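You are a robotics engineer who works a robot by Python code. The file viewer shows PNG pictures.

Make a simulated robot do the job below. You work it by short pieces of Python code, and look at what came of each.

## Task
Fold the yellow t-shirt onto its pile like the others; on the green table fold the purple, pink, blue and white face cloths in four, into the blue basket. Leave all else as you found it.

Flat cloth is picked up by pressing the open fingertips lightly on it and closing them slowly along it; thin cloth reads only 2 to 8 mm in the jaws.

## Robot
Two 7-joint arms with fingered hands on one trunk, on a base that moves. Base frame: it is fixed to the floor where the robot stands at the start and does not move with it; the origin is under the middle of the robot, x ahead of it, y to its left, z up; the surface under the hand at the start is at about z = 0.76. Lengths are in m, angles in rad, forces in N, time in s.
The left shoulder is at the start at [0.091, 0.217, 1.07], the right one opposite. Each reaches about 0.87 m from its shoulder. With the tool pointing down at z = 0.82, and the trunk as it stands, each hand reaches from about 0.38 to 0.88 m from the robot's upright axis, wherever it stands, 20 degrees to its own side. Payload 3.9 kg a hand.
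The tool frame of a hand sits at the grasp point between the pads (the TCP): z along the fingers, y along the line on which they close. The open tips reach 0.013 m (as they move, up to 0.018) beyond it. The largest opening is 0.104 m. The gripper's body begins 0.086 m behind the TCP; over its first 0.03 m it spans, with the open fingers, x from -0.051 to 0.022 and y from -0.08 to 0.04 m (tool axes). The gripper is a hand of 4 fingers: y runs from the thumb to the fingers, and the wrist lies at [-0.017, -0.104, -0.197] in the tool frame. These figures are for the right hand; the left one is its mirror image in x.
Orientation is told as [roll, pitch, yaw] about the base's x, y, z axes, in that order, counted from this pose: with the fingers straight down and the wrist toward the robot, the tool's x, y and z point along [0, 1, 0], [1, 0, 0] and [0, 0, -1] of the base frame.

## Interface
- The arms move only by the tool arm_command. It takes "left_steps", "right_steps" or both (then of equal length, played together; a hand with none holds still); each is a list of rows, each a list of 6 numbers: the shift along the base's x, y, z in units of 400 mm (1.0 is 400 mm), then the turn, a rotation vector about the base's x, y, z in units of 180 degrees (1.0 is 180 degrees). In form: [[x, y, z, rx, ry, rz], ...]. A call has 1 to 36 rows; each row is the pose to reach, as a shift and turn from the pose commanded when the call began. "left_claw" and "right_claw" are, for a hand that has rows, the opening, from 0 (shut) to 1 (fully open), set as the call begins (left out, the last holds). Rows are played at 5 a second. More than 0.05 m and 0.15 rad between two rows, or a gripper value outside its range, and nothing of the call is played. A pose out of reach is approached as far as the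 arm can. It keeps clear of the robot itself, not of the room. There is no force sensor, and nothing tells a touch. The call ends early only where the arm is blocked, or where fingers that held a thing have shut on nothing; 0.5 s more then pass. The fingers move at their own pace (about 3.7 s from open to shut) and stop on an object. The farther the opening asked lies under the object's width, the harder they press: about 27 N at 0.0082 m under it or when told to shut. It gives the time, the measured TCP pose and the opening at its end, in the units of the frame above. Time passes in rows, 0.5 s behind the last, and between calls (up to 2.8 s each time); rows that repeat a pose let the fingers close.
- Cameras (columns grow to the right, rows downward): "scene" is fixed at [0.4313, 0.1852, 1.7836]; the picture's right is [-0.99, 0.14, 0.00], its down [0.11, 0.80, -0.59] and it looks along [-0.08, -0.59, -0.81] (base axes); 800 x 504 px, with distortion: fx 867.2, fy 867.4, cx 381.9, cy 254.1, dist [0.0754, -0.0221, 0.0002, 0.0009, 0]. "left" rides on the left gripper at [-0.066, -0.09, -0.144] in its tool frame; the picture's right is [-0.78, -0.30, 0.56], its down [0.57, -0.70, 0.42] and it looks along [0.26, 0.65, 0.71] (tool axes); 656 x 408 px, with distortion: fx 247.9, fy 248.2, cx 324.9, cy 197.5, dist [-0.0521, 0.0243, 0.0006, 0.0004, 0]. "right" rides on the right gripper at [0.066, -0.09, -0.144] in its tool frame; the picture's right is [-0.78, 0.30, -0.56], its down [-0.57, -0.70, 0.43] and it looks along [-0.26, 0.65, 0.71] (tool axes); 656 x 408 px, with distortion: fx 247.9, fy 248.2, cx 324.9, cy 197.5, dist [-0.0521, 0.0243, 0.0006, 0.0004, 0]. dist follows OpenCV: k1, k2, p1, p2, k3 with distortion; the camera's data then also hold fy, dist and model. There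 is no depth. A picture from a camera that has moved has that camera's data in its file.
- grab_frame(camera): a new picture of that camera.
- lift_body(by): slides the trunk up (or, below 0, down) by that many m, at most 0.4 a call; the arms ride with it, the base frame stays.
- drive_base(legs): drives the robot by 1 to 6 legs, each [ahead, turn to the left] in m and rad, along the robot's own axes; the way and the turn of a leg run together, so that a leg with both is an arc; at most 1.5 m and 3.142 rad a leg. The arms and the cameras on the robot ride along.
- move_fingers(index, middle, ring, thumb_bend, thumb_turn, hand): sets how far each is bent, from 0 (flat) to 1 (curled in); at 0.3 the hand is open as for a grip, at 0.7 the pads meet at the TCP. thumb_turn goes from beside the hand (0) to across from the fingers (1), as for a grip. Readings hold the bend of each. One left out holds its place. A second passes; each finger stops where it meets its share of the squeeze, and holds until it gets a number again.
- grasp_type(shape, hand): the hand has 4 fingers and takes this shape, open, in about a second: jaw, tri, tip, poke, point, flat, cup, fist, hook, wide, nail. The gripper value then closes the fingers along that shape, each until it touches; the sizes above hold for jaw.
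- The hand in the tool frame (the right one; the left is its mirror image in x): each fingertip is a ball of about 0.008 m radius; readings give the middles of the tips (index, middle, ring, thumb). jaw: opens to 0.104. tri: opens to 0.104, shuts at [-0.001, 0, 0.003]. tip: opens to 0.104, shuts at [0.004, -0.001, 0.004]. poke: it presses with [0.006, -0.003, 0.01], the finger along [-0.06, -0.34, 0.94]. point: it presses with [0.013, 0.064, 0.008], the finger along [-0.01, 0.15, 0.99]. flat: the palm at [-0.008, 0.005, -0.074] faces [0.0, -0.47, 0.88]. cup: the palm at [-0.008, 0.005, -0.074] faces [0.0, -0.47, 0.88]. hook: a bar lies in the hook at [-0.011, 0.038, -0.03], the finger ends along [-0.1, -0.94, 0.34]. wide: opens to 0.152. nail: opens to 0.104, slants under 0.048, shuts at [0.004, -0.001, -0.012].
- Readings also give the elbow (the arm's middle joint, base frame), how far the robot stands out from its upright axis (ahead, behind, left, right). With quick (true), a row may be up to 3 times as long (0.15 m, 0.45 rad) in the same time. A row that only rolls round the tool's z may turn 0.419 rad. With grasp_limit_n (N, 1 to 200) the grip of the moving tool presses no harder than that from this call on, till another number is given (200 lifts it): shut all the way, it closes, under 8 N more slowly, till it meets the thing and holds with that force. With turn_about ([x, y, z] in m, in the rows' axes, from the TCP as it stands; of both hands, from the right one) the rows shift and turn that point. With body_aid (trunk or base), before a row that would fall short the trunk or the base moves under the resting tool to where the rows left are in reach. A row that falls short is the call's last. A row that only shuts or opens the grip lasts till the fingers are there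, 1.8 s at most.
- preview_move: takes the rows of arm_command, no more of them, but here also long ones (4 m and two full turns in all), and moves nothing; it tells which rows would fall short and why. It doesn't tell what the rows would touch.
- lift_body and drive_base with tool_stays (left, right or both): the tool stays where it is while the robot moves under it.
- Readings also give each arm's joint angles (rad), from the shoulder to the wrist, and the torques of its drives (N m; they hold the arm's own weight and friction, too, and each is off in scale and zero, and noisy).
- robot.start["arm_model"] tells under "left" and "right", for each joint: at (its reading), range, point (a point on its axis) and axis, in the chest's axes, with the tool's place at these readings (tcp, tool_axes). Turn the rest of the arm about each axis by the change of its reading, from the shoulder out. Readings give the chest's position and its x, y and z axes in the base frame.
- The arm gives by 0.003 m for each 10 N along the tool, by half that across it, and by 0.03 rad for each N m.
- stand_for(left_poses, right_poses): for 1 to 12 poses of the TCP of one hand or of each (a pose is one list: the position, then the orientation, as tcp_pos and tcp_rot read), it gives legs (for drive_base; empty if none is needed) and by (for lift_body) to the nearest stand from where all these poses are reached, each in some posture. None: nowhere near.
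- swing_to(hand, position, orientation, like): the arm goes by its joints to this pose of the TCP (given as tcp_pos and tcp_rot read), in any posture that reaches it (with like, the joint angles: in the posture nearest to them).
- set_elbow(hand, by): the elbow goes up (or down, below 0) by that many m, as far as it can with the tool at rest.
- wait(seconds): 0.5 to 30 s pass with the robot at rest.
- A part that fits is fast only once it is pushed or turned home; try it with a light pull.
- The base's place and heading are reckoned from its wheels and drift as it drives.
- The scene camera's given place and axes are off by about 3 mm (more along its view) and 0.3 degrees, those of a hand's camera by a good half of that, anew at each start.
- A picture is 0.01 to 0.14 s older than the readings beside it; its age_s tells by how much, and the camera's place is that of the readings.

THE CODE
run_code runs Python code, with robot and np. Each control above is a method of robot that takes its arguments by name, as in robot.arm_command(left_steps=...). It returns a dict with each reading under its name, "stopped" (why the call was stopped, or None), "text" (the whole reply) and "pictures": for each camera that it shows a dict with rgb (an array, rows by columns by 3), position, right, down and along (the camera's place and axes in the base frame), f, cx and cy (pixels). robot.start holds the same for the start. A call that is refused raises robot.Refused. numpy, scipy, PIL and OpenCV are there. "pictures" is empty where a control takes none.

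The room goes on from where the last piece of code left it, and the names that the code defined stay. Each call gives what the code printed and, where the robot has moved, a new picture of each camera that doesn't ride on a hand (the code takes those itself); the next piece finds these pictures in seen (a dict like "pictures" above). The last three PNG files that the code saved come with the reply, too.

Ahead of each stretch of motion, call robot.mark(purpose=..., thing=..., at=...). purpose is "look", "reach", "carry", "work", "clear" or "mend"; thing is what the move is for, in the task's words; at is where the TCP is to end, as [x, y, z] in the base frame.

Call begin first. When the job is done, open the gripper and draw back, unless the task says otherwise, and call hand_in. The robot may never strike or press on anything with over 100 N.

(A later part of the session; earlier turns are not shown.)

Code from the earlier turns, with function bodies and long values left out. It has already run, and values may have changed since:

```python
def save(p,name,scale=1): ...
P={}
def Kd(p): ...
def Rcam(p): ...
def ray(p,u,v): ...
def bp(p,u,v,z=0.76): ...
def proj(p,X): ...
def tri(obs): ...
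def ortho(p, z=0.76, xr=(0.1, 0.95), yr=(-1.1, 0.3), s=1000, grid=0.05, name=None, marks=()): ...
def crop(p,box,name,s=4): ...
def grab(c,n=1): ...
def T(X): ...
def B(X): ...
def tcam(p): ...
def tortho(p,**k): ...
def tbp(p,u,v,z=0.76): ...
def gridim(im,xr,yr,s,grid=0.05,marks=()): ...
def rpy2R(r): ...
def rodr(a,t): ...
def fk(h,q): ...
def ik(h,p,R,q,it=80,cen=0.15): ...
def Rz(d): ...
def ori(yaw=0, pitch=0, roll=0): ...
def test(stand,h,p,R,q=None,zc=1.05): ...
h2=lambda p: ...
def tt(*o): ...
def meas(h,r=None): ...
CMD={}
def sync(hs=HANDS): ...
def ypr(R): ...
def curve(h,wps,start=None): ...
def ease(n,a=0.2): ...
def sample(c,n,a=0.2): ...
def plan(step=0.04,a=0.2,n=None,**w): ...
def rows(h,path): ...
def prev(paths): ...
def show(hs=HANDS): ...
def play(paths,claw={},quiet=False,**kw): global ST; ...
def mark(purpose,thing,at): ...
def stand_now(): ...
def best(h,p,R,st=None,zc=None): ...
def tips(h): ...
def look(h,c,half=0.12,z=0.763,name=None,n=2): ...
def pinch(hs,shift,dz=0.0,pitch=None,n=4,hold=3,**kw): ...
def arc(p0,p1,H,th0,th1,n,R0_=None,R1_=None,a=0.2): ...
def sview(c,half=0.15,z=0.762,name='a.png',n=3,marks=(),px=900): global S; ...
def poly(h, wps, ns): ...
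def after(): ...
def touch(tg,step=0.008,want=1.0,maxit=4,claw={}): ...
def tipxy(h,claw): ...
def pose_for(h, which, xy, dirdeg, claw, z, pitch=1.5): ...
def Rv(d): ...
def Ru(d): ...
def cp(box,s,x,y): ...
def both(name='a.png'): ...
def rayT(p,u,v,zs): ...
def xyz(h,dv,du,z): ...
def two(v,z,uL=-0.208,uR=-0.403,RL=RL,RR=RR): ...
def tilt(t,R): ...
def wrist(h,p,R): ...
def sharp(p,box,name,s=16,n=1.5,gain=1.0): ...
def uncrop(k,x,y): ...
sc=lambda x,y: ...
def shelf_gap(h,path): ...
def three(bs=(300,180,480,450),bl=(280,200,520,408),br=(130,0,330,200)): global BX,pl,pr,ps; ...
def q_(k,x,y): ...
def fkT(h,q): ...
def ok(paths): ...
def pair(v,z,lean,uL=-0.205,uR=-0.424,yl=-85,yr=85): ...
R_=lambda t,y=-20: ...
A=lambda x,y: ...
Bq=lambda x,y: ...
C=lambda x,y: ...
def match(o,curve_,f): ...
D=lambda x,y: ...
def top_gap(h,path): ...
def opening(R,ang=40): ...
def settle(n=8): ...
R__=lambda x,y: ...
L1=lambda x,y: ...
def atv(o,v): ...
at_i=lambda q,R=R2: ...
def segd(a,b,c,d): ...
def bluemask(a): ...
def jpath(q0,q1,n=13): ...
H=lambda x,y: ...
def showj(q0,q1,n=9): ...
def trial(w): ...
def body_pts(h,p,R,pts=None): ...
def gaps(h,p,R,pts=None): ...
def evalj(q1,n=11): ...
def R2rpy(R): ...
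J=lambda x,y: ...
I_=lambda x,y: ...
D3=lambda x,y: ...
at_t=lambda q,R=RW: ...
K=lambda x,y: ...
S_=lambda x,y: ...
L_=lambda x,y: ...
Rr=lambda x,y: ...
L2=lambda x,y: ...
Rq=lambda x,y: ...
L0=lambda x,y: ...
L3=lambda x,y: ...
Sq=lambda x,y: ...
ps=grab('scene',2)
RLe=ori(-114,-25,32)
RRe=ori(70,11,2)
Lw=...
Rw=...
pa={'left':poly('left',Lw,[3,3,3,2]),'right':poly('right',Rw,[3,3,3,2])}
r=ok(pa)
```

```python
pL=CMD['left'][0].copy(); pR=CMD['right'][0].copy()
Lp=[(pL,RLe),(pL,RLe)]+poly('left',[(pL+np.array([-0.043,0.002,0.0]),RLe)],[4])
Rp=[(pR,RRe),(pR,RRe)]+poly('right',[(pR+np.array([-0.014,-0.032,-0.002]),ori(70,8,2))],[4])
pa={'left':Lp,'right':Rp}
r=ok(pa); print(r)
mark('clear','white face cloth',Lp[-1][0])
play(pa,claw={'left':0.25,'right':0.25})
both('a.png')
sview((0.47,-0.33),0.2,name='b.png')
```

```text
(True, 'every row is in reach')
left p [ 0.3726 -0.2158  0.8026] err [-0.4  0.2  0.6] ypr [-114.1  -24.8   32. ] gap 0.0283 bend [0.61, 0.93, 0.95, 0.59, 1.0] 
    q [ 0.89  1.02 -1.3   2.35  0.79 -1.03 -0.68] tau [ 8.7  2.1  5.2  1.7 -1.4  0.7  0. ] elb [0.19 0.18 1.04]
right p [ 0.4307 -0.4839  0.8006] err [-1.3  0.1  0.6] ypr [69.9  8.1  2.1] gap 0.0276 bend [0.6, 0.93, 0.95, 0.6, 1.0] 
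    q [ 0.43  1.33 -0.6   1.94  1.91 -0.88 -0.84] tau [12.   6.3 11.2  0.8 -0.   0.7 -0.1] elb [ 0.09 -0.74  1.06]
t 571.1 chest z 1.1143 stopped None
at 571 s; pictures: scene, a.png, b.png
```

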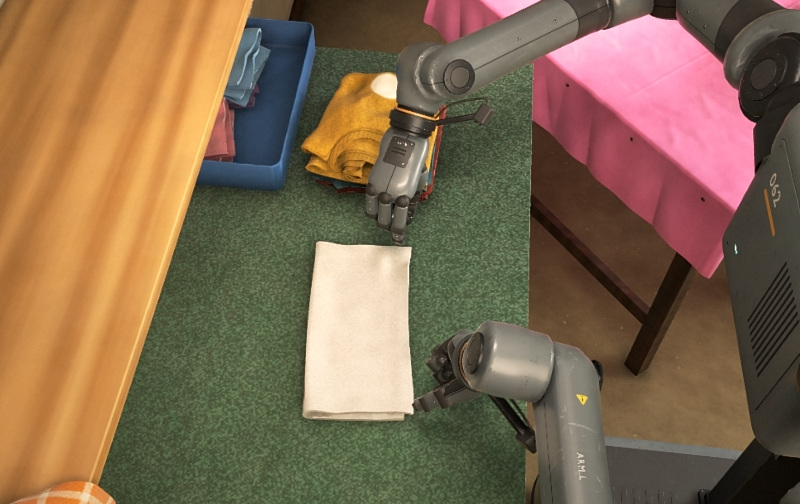

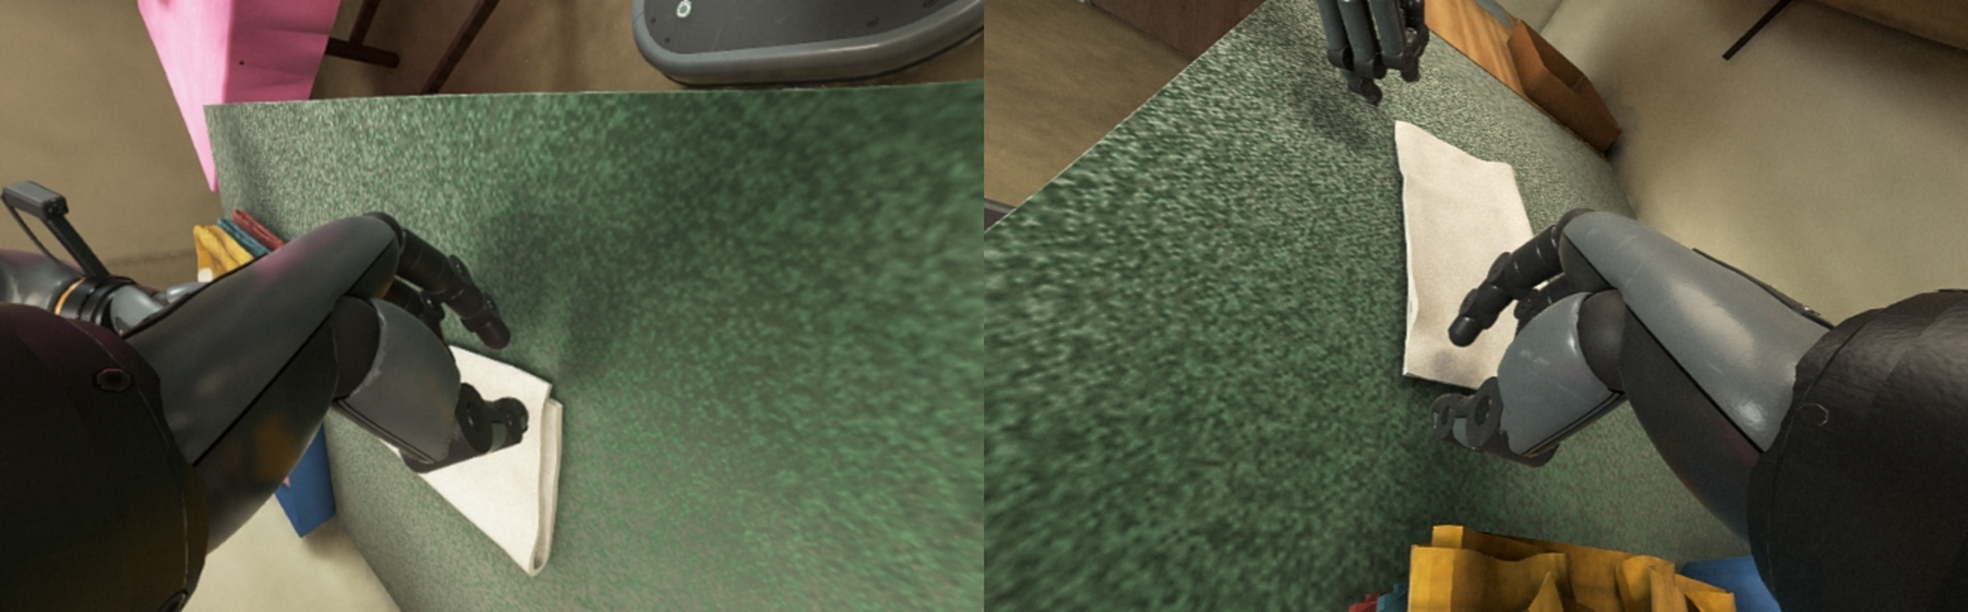

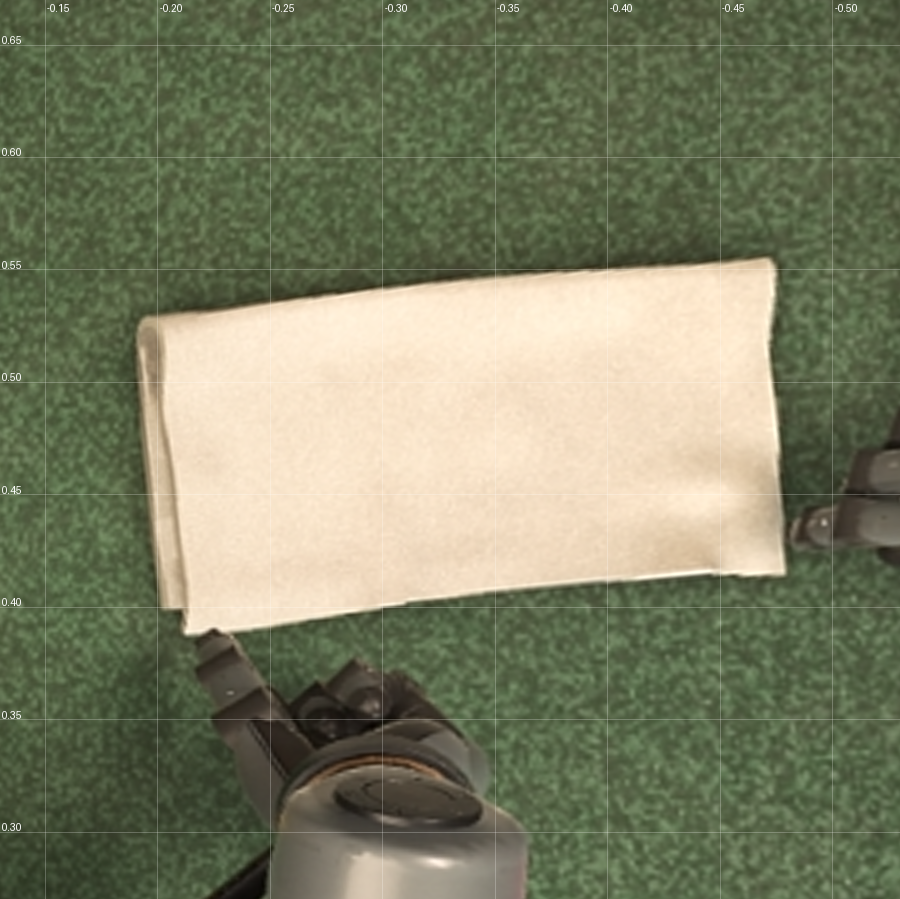

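```python
pF,RF=pose_for('left','thumb',(0.463,-0.186),-86,0.42,0.779,8)
print(pF,ypr(RF))
Lw=[((0.385,-0.214,0.822),ori(-106,-15,24)),(np.array(pF)+np.array([0,0,0.045]),RF)]
Rw=[((0.402,-0.497,0.858),ori(71,4,-2)),((0.345,-0.60,0.885),ori(72,0,-8))]
pa={'left':poly('left',Lw,[3,6]),'right':poly('right',Rw,[3,6])}
r=ok(pa); print(r)
if r[0]:
    mark('reach','white face cloth',pF)
    play(pa,claw={'left':0.42,'right':0.44})
    look('left',(0.465,-0.22),0.11,z=0.768,name='a.png')
    sview((0.47,-0.33),0.2,z=0.768,name='b.png')
    print(tips('left'))
```

```text
[ 0.4697 -0.2144  0.779 ] [-76.8039   8.      -0.    ]
(True, 'every row is in reach')
left p [ 0.4695 -0.2142  0.8241] err [-0.1  0.1  0.1] ypr [-76.7   8.    0.1] gap 0.0444 bend [0.54, 0.93, 0.95, 0.53, 1.0] 
    q [ 0.87  0.96 -0.97  1.89  1.54 -0.84 -0.43] tau [10.9  3.3  6.8  2.1 -0.7  1.   0.1] elb [0.2  0.16 1.03]
right p [ 0.3444 -0.6004  0.8857] err [-0.6 -0.4  0.7] ypr [71.7  0.2 -8. ] gap 0.0446 bend [0.53, 0.93, 0.95, 0.54, 1.0] 
    q [ 0.22  2.16 -0.5   2.15  2.68 -0.69 -1.43] tau [ 8.6  7.6  8.2 -3.8 -0.   0.3 -0.1] elb [ 0.   -0.72  1.27]
t 573.4 chest z 1.1142 stopped None
[[ 0.4672 -0.2445  0.8238]
 [ 0.4777 -0.2023  0.8691]
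 [ 0.4959 -0.1936  0.8767]
 [ 0.4625 -0.1845  0.8175]]
at 573 s; pictures: scene, a.png, b.png
```

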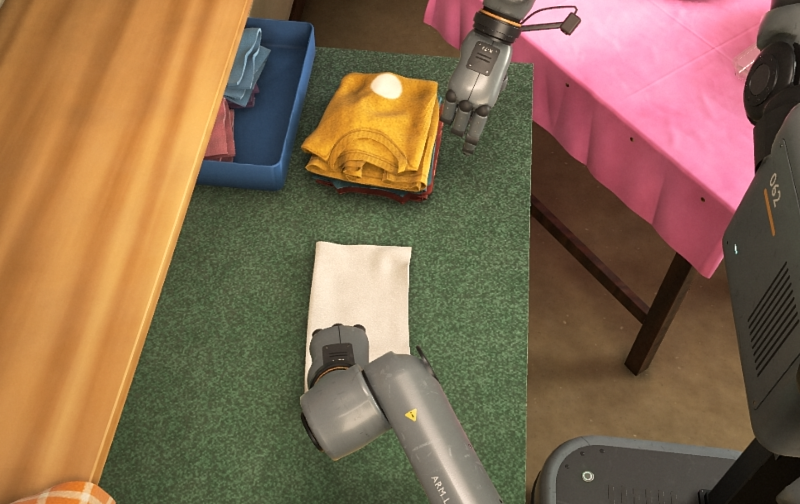

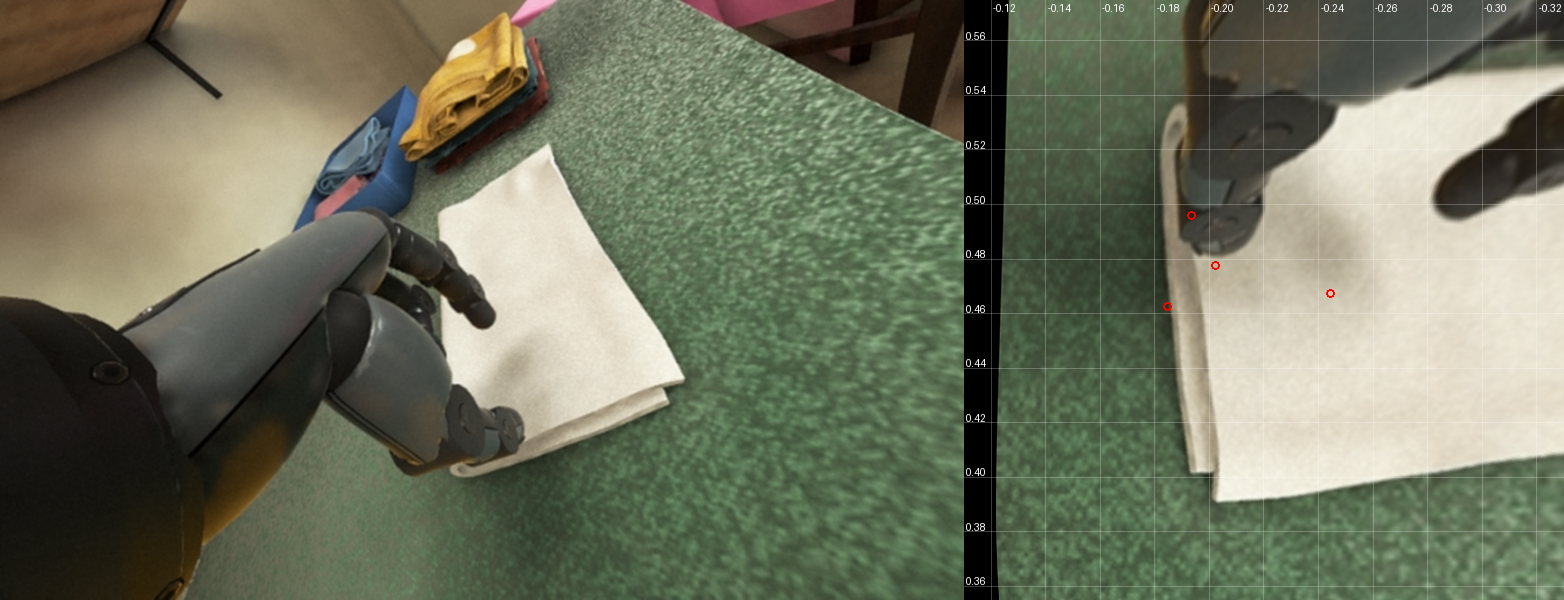

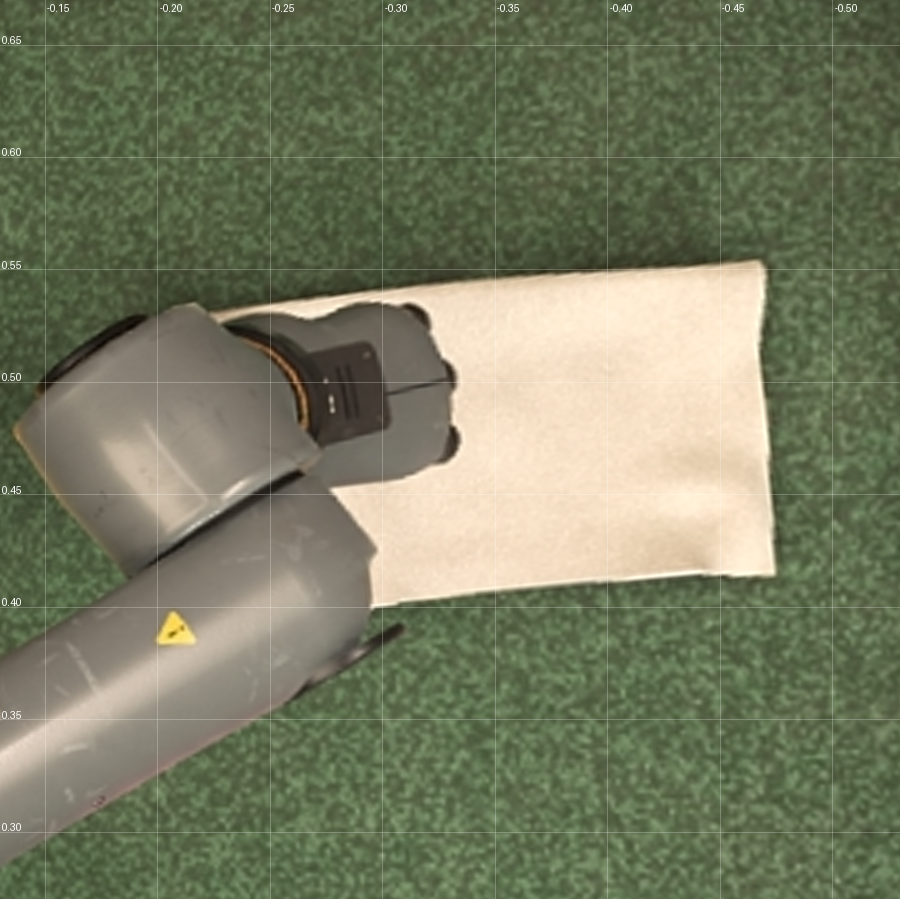

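```python
pF,RF=pose_for('left','thumb',(0.463,-0.1805),-86,0.42,0.779,8)
mark('reach','white face cloth',pF)
touch({'left':(pF,RF)})
look('left',(0.465,-0.22),0.08,z=0.768,name='a.png')
print(tips('left'))
```

```text
z {'left': (np.float64(0.779), np.float64(0.2))}
  z {'left': (np.float64(0.7765), np.float64(0.5))}
  z {'left': (np.float64(0.774), np.float64(2.5))}
left p [ 0.4694 -0.2091  0.7765] err [-0.2 -0.2  2.5] ypr [-76.8   7.9   0.2] gap 0.0446 bend [0.54, 0.93, 0.95, 0.53, 1.0] 
    q [ 0.81  0.91 -1.01  1.82  1.51 -0.79 -0.5 ] tau [10.   2.5  5.4  1.5 -0.7  0.8  0. ] elb [0.2  0.16 1.01]
t 576.1 chest z 1.1143 stopped None
[[ 0.4671 -0.2393  0.7761]
 [ 0.4776 -0.1973  0.8216]
 [ 0.4957 -0.1886  0.8292]
 [ 0.4624 -0.1793  0.7699]]
at 576 s; pictures: scene, a.png
```

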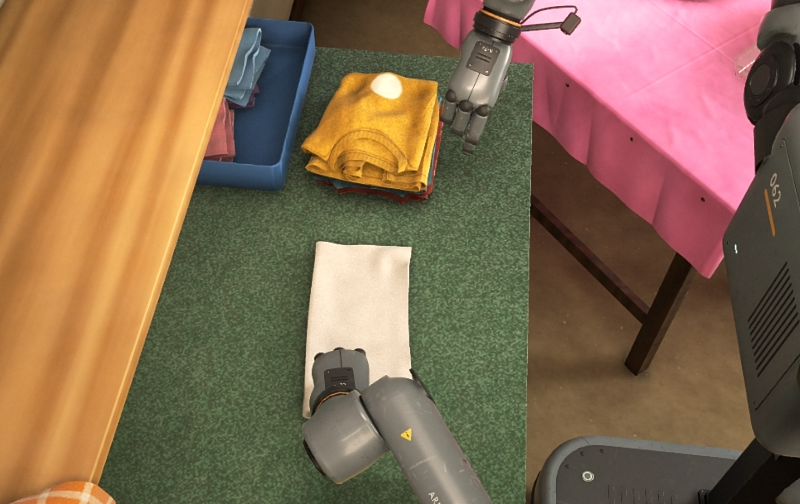

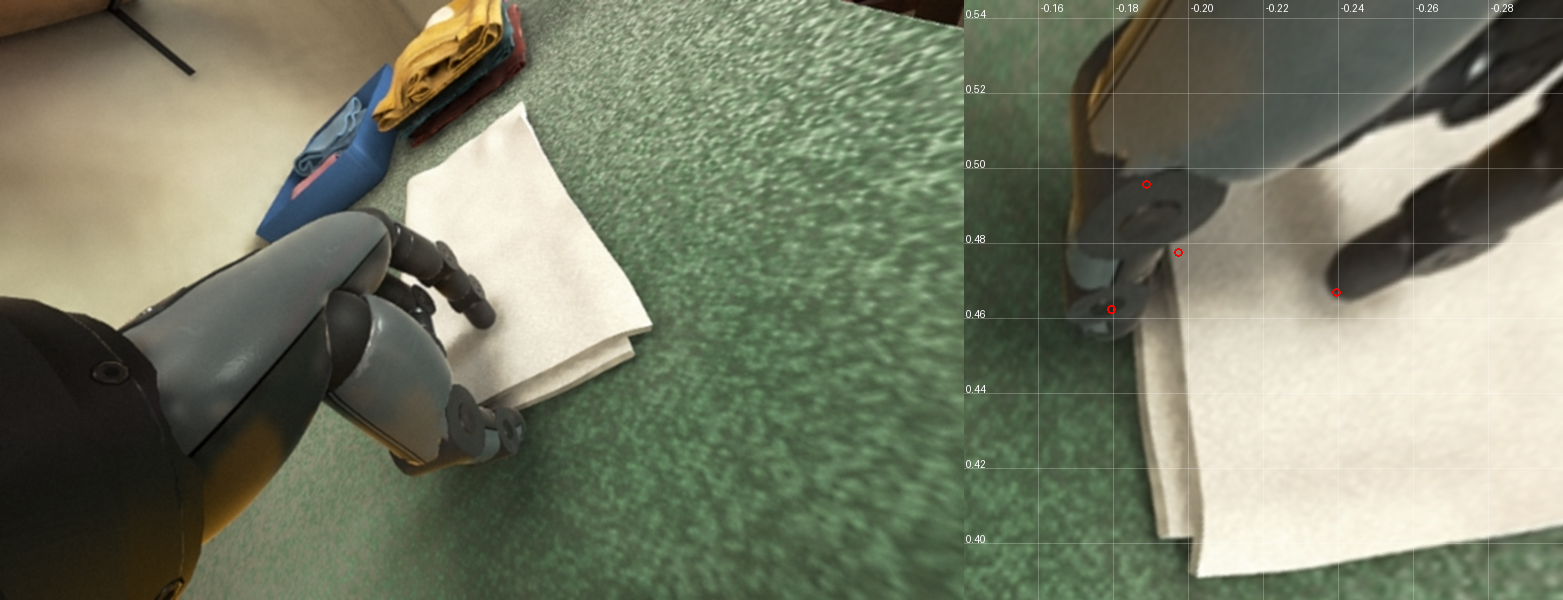

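```python
mark('work','white face cloth',CMD['left'][0])
pinch(['left'],0.014,dz=0.001,grasp_limit_n=12)
pl=grab('left',2)
sharp(pl,(260,150,460,330),'a.png',s=6)
pr=grab('right',2); crop(pr,(0,0,656,408),'b.png',s=2)
```

```text
left p [ 0.4725 -0.2234  0.7766] err [-0.4 -0.9  1.6] ypr [-76.8   8.    0.2] gap 0.0031 bend [0.66, 0.93, 0.95, 0.67, 1.0] 
    q [ 0.83  0.87 -1.02  1.8   1.48 -0.79 -0.48] tau [10.3  3.5  5.5  1.2 -0.8  0.4  0.1] elb [0.2  0.15 1.01]
t 578.0 chest z 1.1142 stopped None
at 579 s; pictures: scene, a.png, b.png
```

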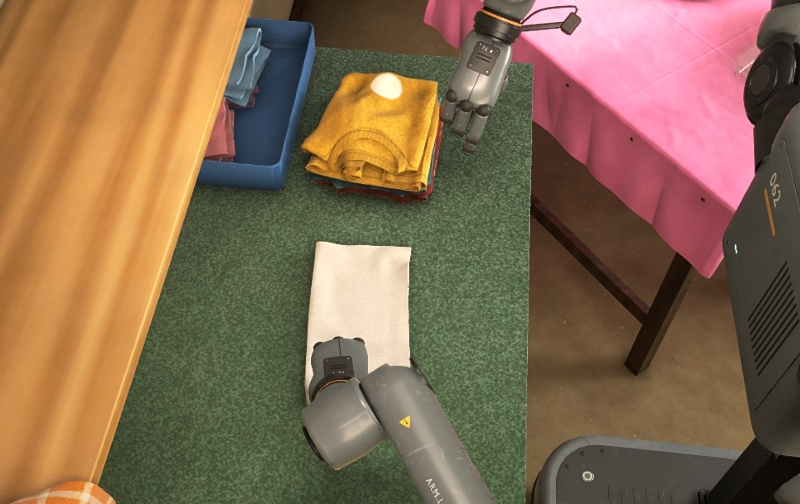

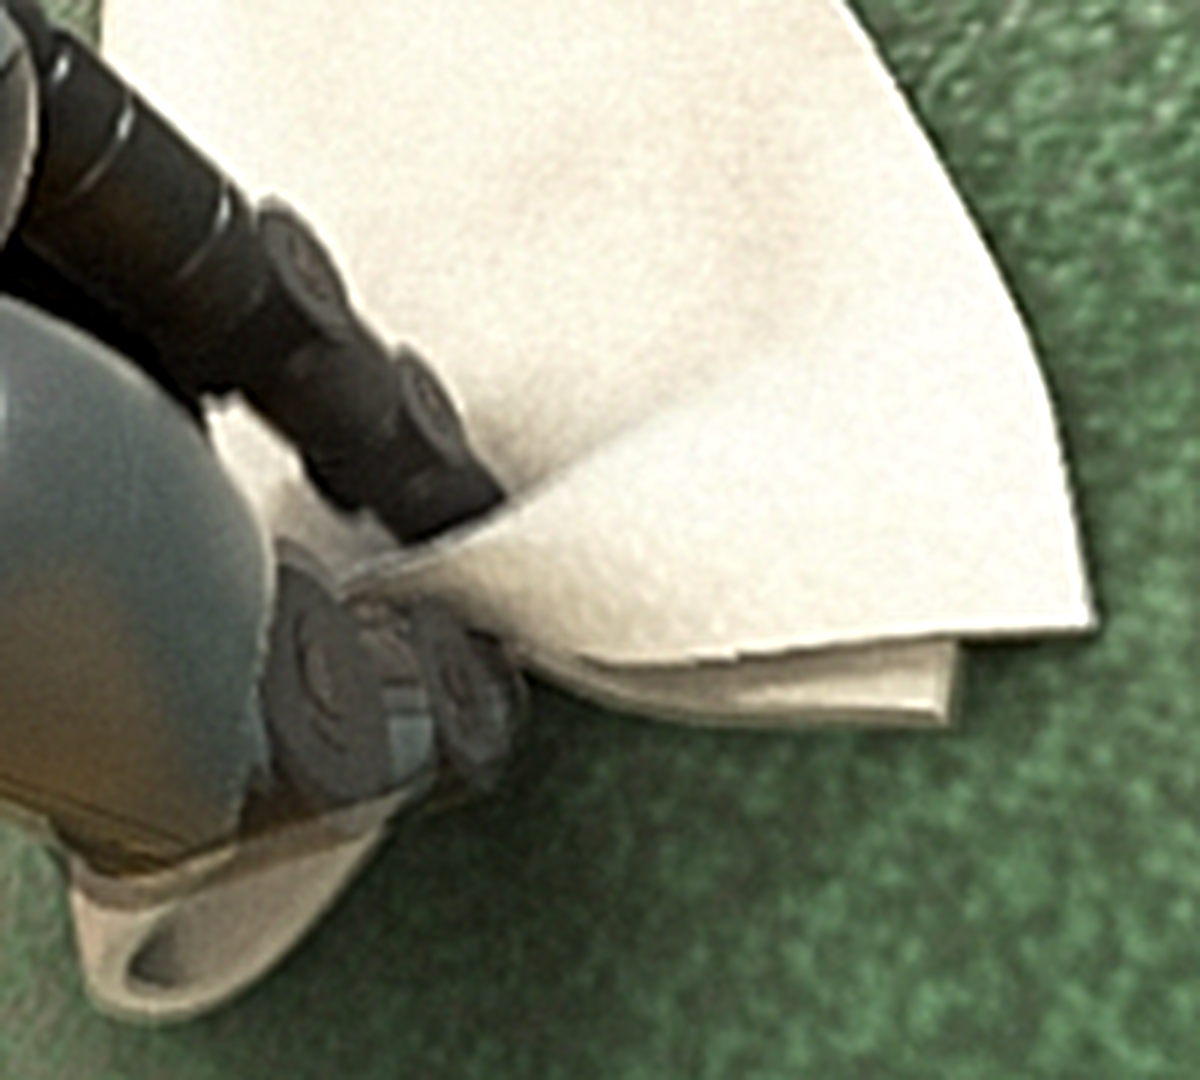

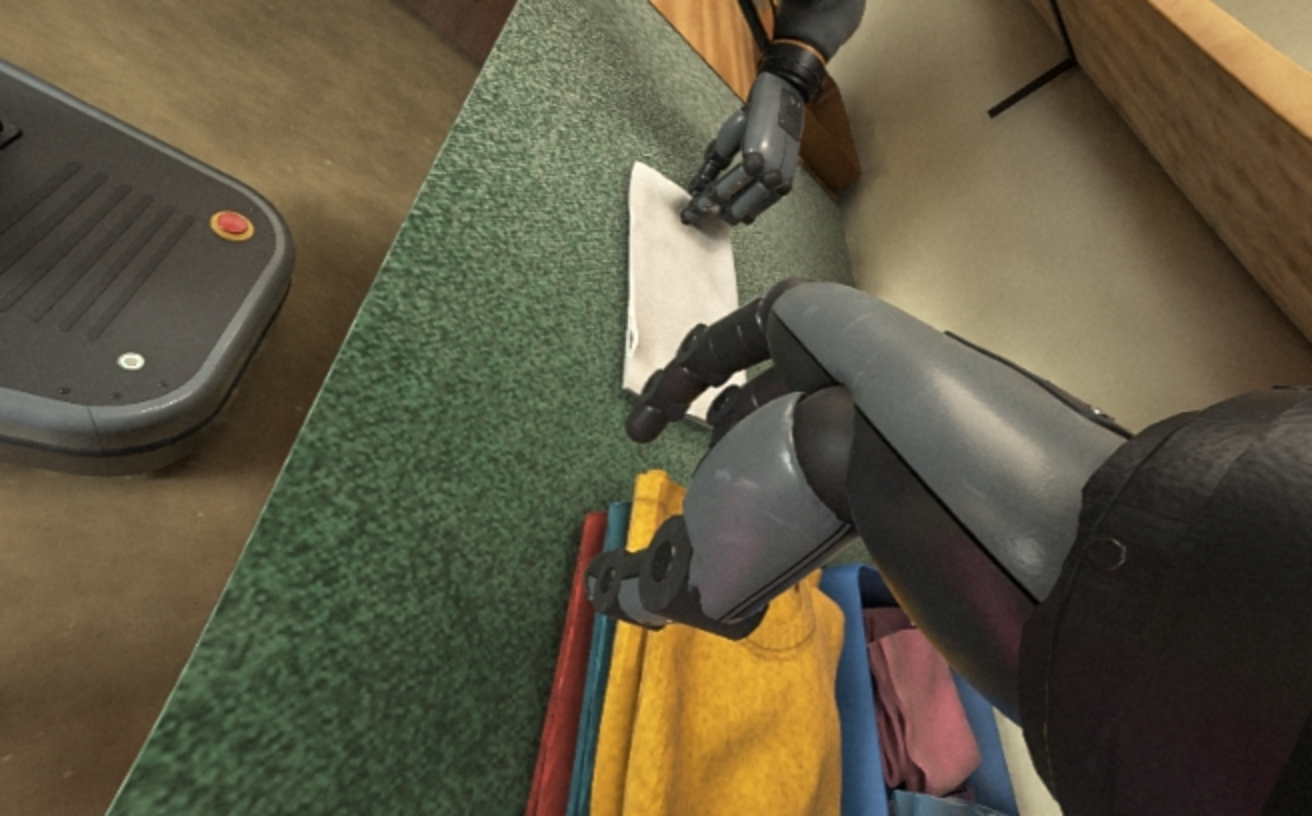

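```python
p0=CMD['left'][0].copy(); print(p0)
Lw=[((0.475,-0.252,0.82),RF),((0.480,-0.315,0.857),RF)]
pa={'left':poly('left',Lw,[4,4])}
r=ok(pa); print(r)
mark('work','white face cloth',Lw[-1][0])
play(pa)
pl=grab('left',2); pr=grab('right',2)
sharp(pl,(240,100,560,408),'a.png',s=4)
sharp(pr,(280,40,430,220),'b.png',s=6)
```

```text
[ 0.4728 -0.2225  0.775 ]
(True, 'every row is in reach')
left p [ 0.4796 -0.3156  0.8575] err [-0.4 -0.6  0.5] ypr [-76.7   7.9   0.1] gap 0.0 bend [0.66, 1.0, 1.0, 0.7, 1.0] 
    q [ 1.04  0.71 -1.04  1.78  1.39 -0.88 -0.21] tau [11.9  3.   6.9  1.4 -1.   1.1  0.1] elb [0.25 0.1  1.03]
t 580.8 chest z 1.1143 stopped None
at 581 s; pictures: scene, a.png, b.png
```

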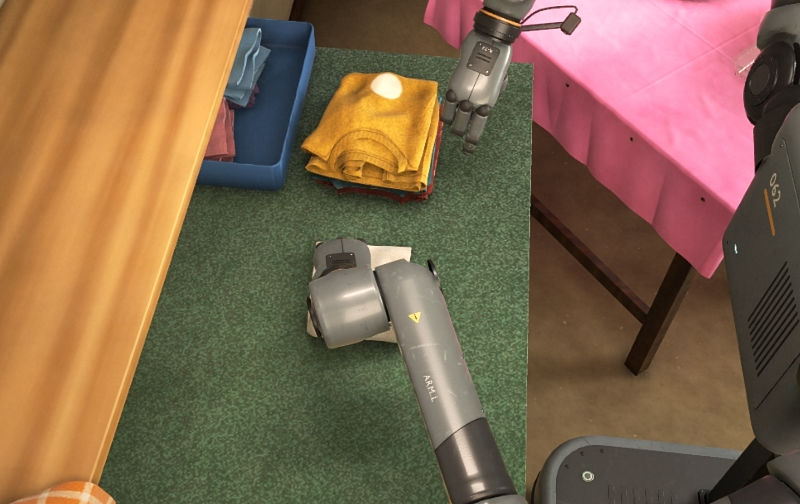

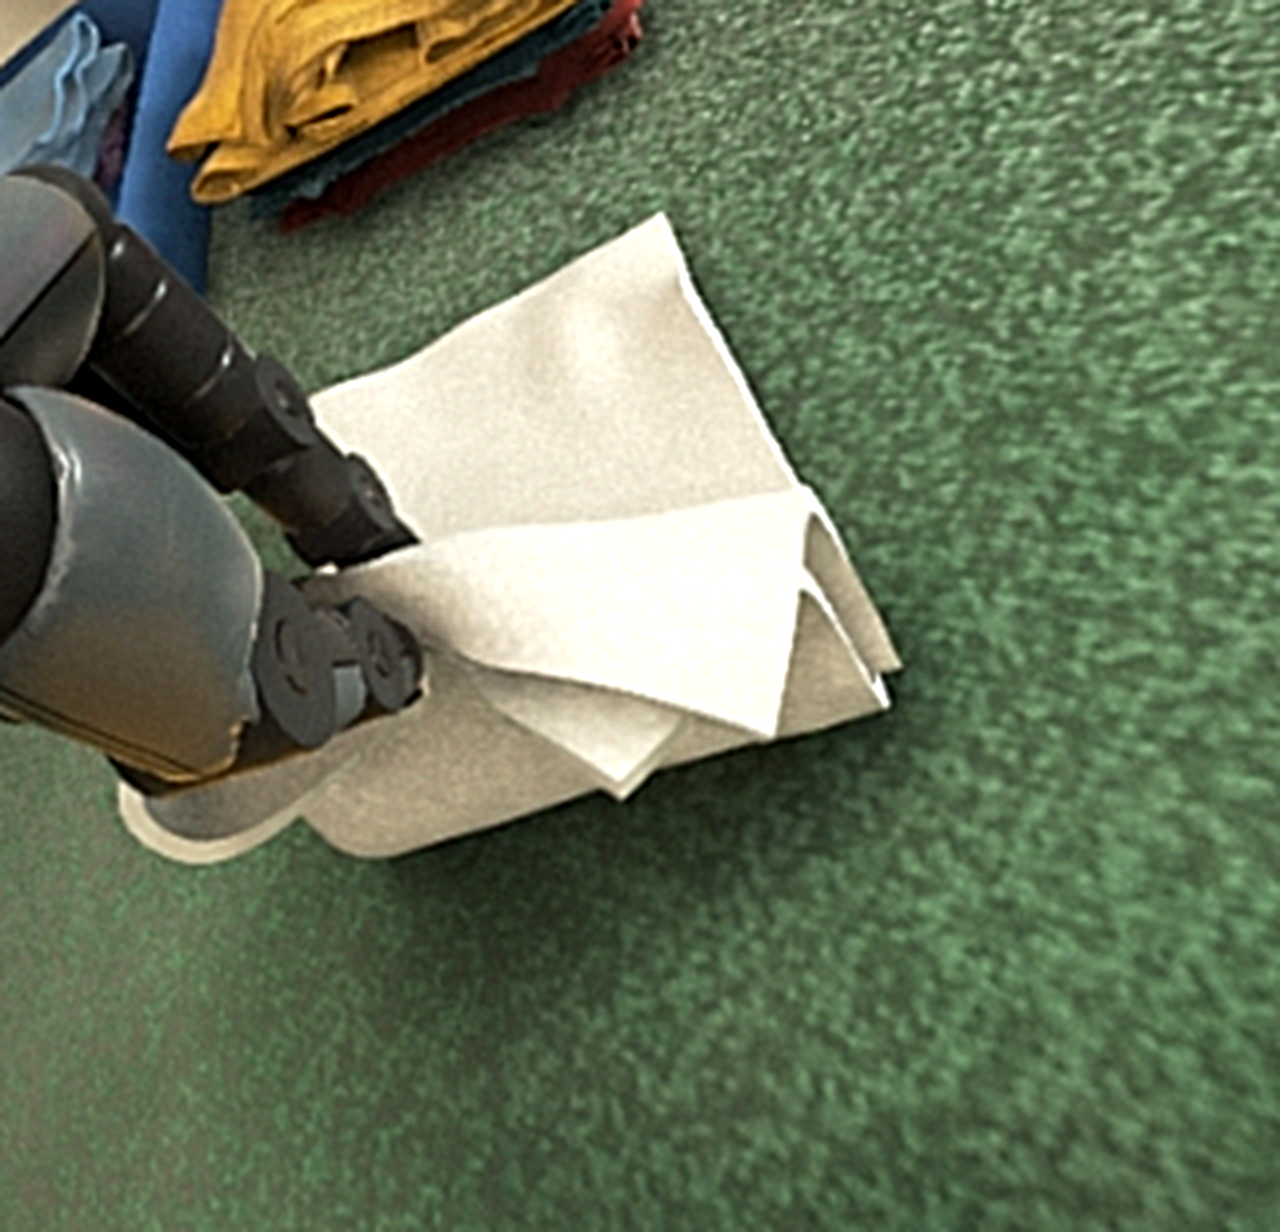

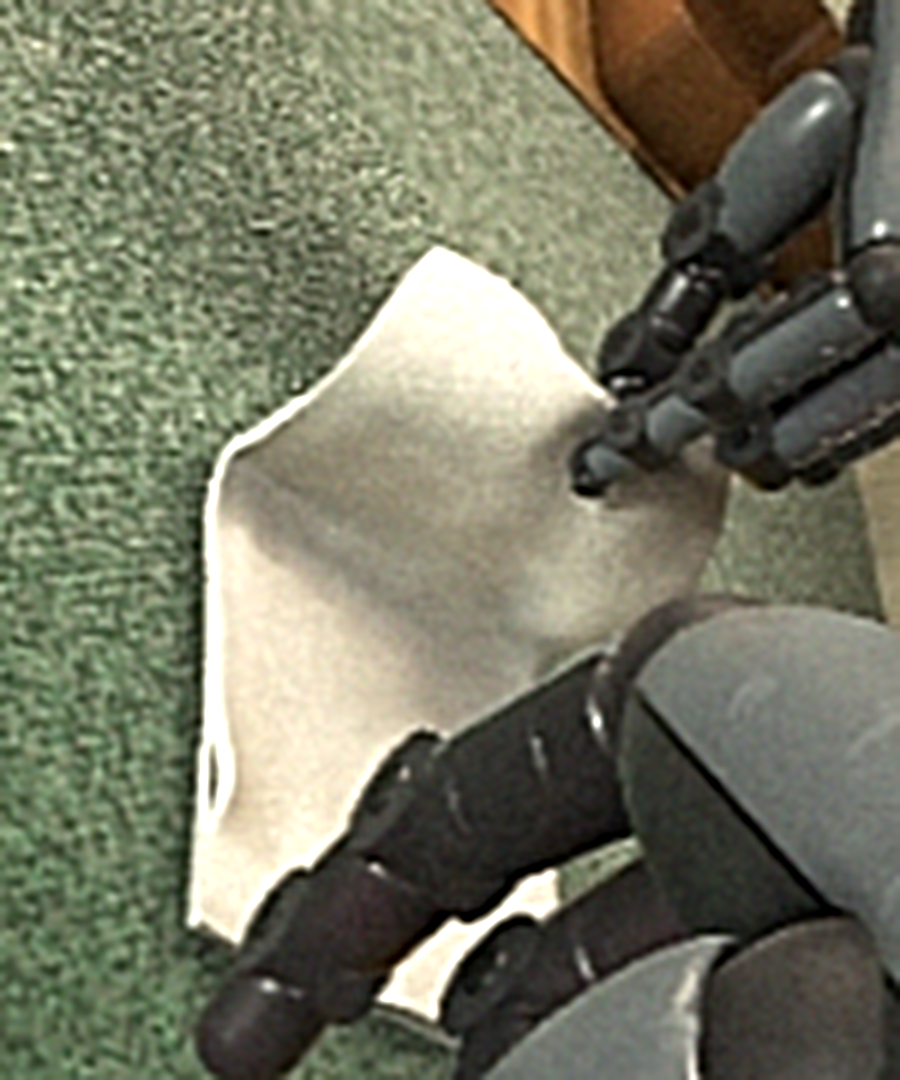

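```python
Lw=[((0.485,-0.365,0.848),RF),((0.489,-0.413,0.810),RF)]
pa={'left':poly('left',Lw,[3,4])}
r=ok(pa); print(r)
mark('work','white face cloth',Lw[-1][0])
play(pa)
pl=grab('left',2); pr=grab('right',2)
sharp(pl,(240,100,560,408),'a.png',s=4)
sharp(pr,(280,80,460,260),'b.png',s=6)
look('left',(0.48,-0.40),0.11,z=0.78,name='c.png')
```

```text
(True, 'every row is in reach')
left p [ 0.4881 -0.4139  0.8103] err [-0.9 -0.9  0.3] ypr [-76.7   7.9   0.1] gap 0.0 bend [0.66, 1.0, 1.0, 0.7, 1.0] 
    q [ 1.1   0.39 -1.14  1.47  1.27 -0.8  -0.17] tau [12.   1.6  6.1  1.9 -1.2  1.2  0.1] elb [0.27 0.01 1.01]
t 583.0 chest z 1.1144 stopped None
at 583 s; pictures: scene, a.png, b.png, c.png
```

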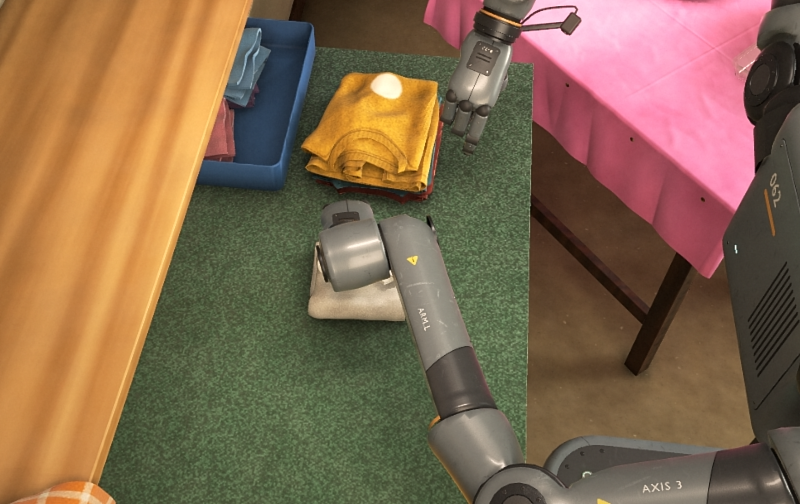

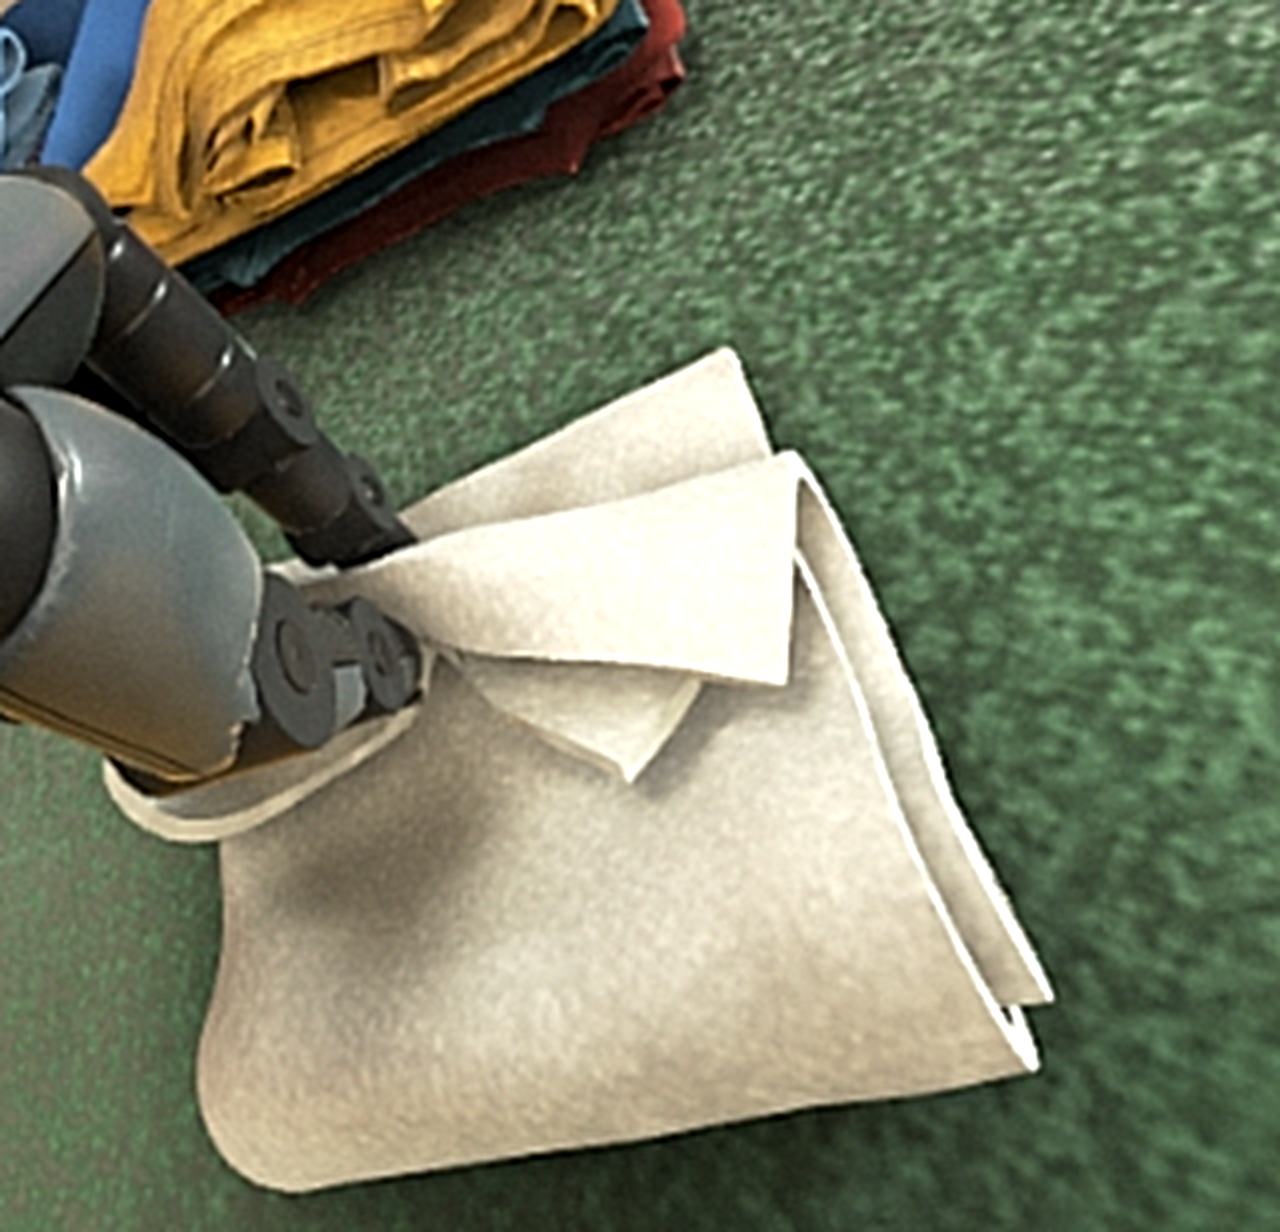

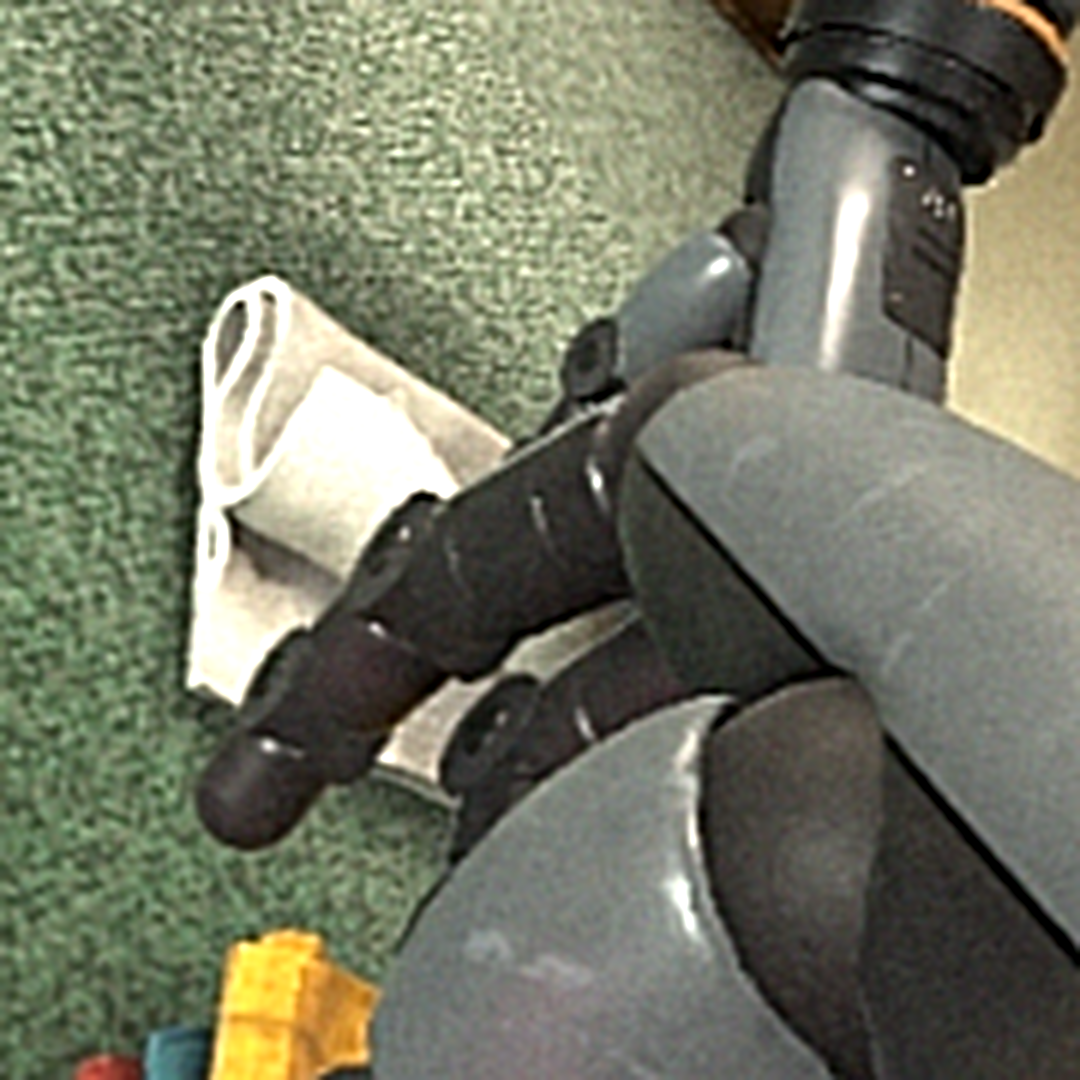

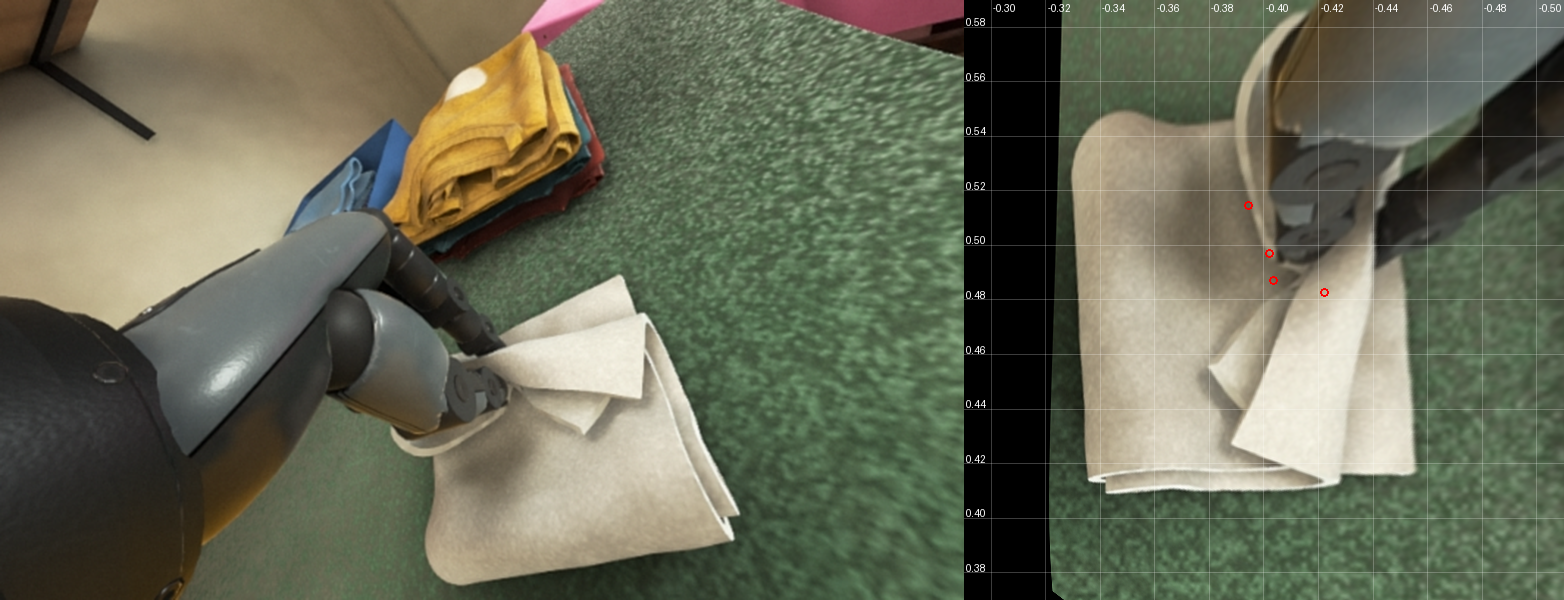

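```python
y=ypr(RF)[0]
Lw=[((0.489,-0.416,0.808),ori(y,3,0)),((0.490,-0.440,0.806),ori(y,-1,0)),((0.492,-0.478,0.806),ori(y,-3,0)),((0.492,-0.484,0.835),ori(y,-3,0))]
pa={'left':poly('left',Lw,[2,3,4,2])}
r=ok(pa); print(r)
mark('work','white face cloth',Lw[-2][0])
play(pa,claw={'left':0.25})
pl=grab('left',2); pr=grab('right',2)
sharp(pr,(280,80,460,260),'b.png',s=6)
look('left',(0.48,-0.41),0.11,z=0.78,name='c.png')
```

```text
(True, 'every row is in reach')
left p [ 0.4913 -0.4848  0.8356] err [-0.7 -0.8  0.6] ypr [-76.8  -2.9   0.1] gap 0.0288 bend [0.61, 0.93, 0.95, 0.59, 1.0] 
    q [ 1.35  0.09 -1.18  1.08  1.35 -0.97 -0.16] tau [13.2  2.2  6.1  1.4 -1.   0.8  0.1] elb [ 0.28 -0.1   1.05]
t 585.6 chest z 1.1148 stopped None
at 586 s; pictures: scene, b.png, c.png
```

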